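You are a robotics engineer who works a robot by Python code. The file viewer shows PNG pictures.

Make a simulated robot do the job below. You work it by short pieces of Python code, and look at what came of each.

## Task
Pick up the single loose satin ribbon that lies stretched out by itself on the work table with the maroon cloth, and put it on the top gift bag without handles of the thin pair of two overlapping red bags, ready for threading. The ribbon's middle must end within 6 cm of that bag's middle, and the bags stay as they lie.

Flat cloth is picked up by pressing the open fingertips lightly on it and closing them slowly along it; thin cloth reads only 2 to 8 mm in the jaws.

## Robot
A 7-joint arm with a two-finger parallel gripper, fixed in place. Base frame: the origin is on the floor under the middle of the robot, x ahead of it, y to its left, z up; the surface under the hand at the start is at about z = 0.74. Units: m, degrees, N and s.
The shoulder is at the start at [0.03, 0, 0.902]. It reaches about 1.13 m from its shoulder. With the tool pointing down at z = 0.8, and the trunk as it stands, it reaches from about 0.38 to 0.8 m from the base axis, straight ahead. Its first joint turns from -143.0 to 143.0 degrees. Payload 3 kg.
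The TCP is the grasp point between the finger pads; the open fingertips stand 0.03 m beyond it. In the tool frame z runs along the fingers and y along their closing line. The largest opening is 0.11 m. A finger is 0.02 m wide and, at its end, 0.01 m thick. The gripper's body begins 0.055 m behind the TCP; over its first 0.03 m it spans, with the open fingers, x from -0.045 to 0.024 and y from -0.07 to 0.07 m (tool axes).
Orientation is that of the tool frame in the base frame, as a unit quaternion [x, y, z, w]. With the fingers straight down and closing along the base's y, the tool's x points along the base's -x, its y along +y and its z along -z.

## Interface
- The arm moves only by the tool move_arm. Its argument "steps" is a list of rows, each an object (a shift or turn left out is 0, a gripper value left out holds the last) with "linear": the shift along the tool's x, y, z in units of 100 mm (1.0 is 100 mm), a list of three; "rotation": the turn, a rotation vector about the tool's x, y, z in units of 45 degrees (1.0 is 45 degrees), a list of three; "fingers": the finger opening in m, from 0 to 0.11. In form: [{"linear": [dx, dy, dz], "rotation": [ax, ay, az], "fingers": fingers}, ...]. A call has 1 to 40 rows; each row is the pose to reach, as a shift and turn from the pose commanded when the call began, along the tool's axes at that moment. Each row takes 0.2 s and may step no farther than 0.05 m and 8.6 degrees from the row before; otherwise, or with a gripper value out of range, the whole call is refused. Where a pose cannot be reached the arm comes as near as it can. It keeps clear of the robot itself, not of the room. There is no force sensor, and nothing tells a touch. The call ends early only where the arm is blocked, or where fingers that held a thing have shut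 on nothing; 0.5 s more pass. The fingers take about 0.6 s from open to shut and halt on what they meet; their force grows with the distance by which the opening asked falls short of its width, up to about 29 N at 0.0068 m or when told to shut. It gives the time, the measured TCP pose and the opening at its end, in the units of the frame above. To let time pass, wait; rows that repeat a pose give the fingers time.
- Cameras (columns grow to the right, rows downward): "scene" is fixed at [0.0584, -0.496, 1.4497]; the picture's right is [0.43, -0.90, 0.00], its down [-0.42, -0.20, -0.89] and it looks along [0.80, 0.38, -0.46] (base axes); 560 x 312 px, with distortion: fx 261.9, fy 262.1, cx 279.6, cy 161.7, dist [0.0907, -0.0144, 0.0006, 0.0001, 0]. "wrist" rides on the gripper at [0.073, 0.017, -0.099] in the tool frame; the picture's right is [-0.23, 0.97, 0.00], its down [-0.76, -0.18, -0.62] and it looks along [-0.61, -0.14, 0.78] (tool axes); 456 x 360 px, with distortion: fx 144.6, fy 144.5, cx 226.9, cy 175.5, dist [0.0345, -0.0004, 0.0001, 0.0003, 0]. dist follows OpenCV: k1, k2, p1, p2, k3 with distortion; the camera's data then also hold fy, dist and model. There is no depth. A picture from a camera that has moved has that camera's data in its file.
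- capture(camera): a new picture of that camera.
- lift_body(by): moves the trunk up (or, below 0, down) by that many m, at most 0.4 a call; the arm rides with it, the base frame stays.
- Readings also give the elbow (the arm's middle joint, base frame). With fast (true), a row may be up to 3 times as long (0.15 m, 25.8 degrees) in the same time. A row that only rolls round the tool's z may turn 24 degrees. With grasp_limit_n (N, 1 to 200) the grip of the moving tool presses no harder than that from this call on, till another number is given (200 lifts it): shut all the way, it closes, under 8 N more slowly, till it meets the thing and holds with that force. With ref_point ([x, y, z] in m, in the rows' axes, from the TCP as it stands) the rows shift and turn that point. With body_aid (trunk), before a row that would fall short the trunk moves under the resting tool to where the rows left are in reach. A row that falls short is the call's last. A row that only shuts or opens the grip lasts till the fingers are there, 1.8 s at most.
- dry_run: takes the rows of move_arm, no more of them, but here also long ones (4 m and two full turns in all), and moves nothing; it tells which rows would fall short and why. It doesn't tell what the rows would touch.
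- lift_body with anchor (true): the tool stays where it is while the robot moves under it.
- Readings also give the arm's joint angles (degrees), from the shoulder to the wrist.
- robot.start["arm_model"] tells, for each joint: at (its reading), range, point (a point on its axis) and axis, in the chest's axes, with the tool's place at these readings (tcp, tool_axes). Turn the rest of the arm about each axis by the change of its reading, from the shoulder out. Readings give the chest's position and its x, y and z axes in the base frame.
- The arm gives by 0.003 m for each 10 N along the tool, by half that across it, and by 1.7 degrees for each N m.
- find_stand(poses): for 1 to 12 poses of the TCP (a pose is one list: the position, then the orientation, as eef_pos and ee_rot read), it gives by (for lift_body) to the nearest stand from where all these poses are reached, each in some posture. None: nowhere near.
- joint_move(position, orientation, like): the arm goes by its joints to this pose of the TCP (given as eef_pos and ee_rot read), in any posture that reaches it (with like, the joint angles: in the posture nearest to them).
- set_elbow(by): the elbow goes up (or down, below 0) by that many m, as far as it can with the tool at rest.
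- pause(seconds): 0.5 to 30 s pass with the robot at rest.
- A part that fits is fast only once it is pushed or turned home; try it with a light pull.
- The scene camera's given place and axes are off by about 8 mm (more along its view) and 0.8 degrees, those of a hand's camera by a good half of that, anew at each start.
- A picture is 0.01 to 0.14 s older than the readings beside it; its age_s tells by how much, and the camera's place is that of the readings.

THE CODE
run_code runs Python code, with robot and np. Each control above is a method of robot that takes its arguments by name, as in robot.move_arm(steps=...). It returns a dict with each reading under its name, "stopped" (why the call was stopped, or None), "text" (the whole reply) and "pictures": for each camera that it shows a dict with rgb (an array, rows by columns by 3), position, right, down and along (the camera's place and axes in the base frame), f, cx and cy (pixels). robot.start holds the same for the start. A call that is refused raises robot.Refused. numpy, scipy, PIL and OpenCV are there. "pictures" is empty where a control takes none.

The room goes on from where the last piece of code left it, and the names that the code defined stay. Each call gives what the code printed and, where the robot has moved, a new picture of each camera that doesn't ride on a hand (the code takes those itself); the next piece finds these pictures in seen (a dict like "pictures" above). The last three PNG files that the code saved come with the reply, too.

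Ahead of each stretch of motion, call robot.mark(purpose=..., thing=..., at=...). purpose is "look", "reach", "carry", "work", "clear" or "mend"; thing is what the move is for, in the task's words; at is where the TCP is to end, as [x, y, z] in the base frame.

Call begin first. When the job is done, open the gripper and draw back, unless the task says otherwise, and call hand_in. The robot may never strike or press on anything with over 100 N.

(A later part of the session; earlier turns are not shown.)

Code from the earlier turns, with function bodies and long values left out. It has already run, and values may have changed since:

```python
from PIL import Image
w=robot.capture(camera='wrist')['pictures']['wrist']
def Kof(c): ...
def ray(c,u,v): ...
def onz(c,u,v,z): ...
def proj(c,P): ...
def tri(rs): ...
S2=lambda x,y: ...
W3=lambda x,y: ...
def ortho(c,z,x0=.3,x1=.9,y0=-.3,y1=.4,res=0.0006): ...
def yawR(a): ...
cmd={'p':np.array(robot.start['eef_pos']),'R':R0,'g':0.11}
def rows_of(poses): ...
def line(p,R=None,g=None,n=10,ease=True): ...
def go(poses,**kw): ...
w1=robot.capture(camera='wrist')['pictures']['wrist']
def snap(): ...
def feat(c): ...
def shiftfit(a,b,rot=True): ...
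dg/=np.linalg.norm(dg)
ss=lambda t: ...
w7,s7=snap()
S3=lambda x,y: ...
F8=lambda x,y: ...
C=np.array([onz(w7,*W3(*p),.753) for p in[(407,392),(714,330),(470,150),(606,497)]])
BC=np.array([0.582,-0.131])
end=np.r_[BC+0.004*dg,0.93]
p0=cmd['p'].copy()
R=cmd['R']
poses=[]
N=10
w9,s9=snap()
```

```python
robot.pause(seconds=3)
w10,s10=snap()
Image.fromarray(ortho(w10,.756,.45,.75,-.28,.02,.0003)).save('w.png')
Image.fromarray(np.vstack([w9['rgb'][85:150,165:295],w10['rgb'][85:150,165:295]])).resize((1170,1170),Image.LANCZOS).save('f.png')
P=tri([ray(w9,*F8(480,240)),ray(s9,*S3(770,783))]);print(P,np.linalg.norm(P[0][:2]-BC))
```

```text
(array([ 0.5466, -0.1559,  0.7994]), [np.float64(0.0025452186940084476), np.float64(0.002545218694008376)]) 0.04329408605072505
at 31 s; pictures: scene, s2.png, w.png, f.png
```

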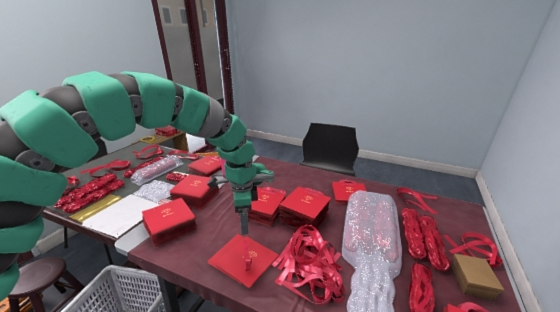

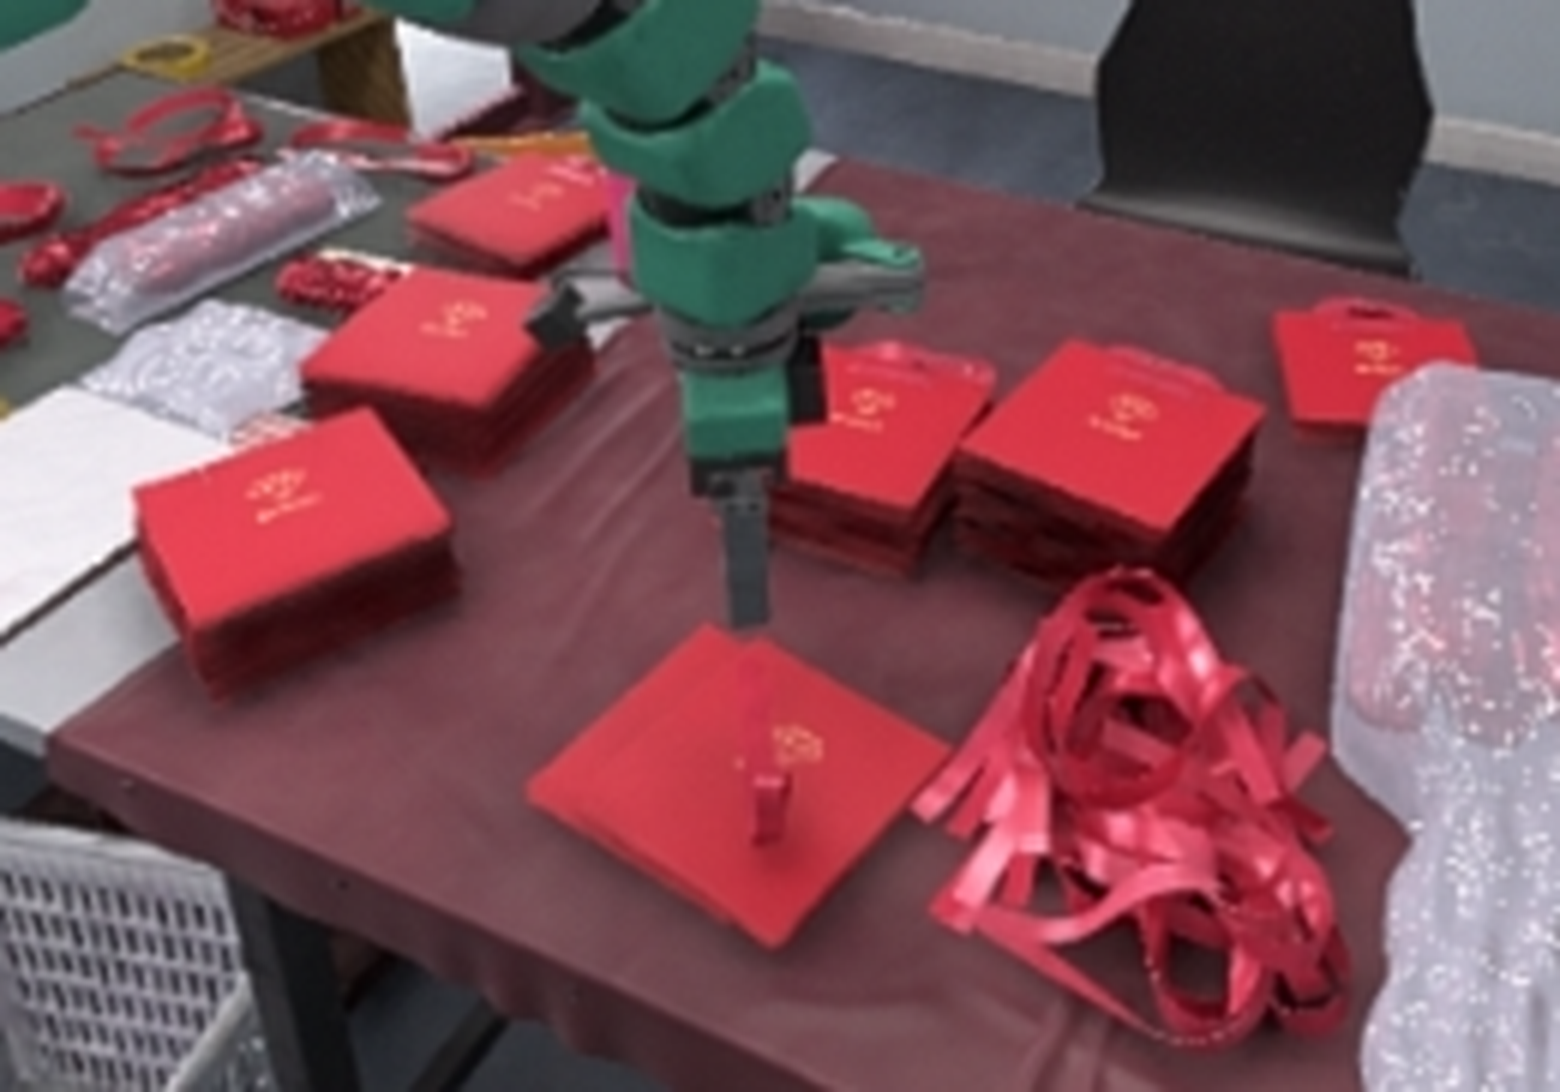

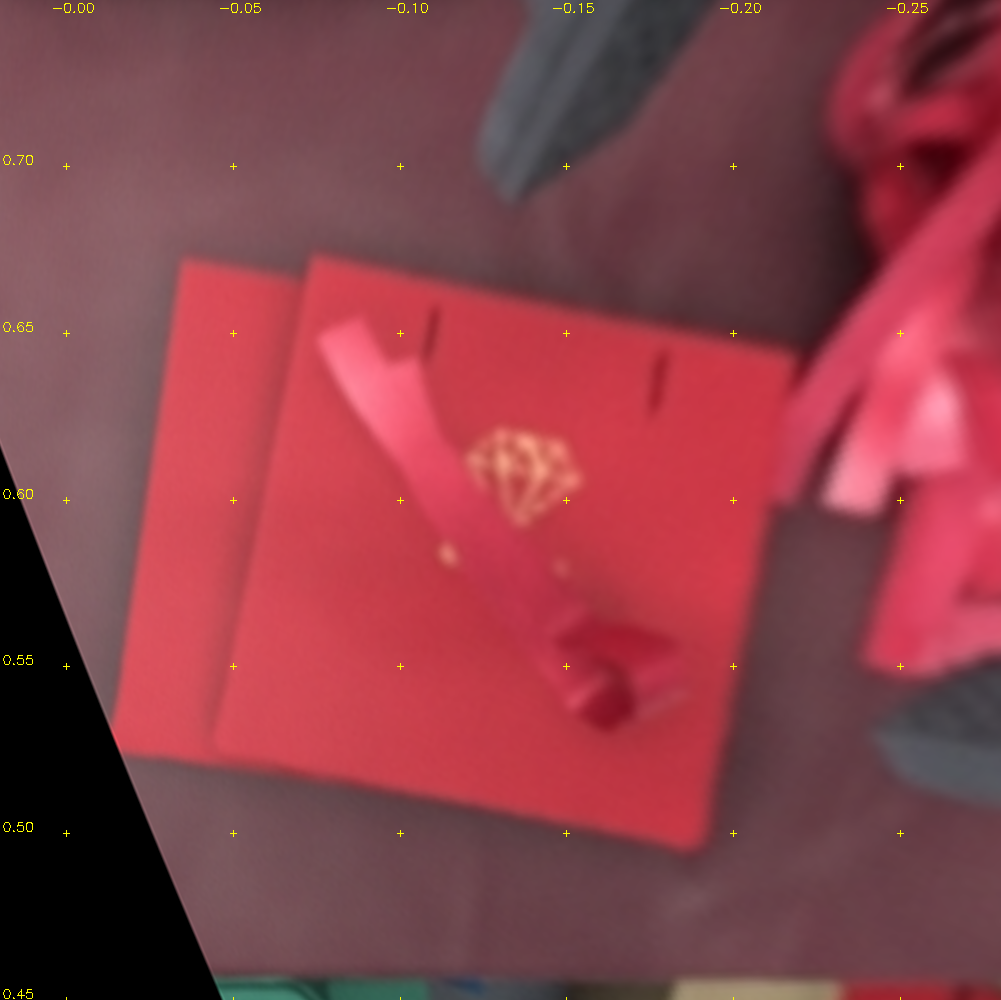

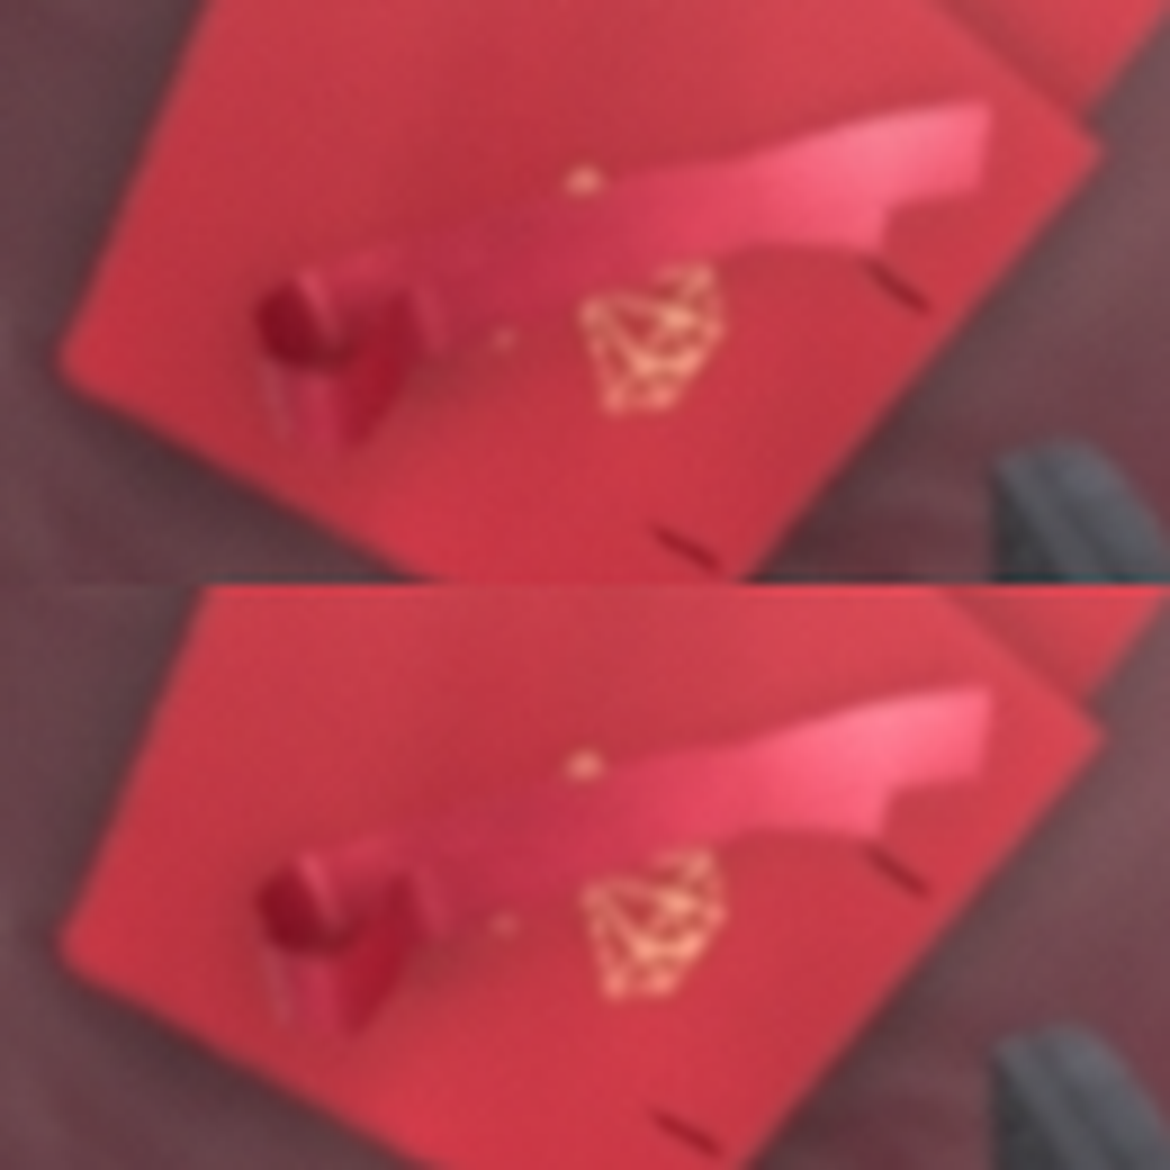

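Request:
hand_in()

```text
Handed in.
```

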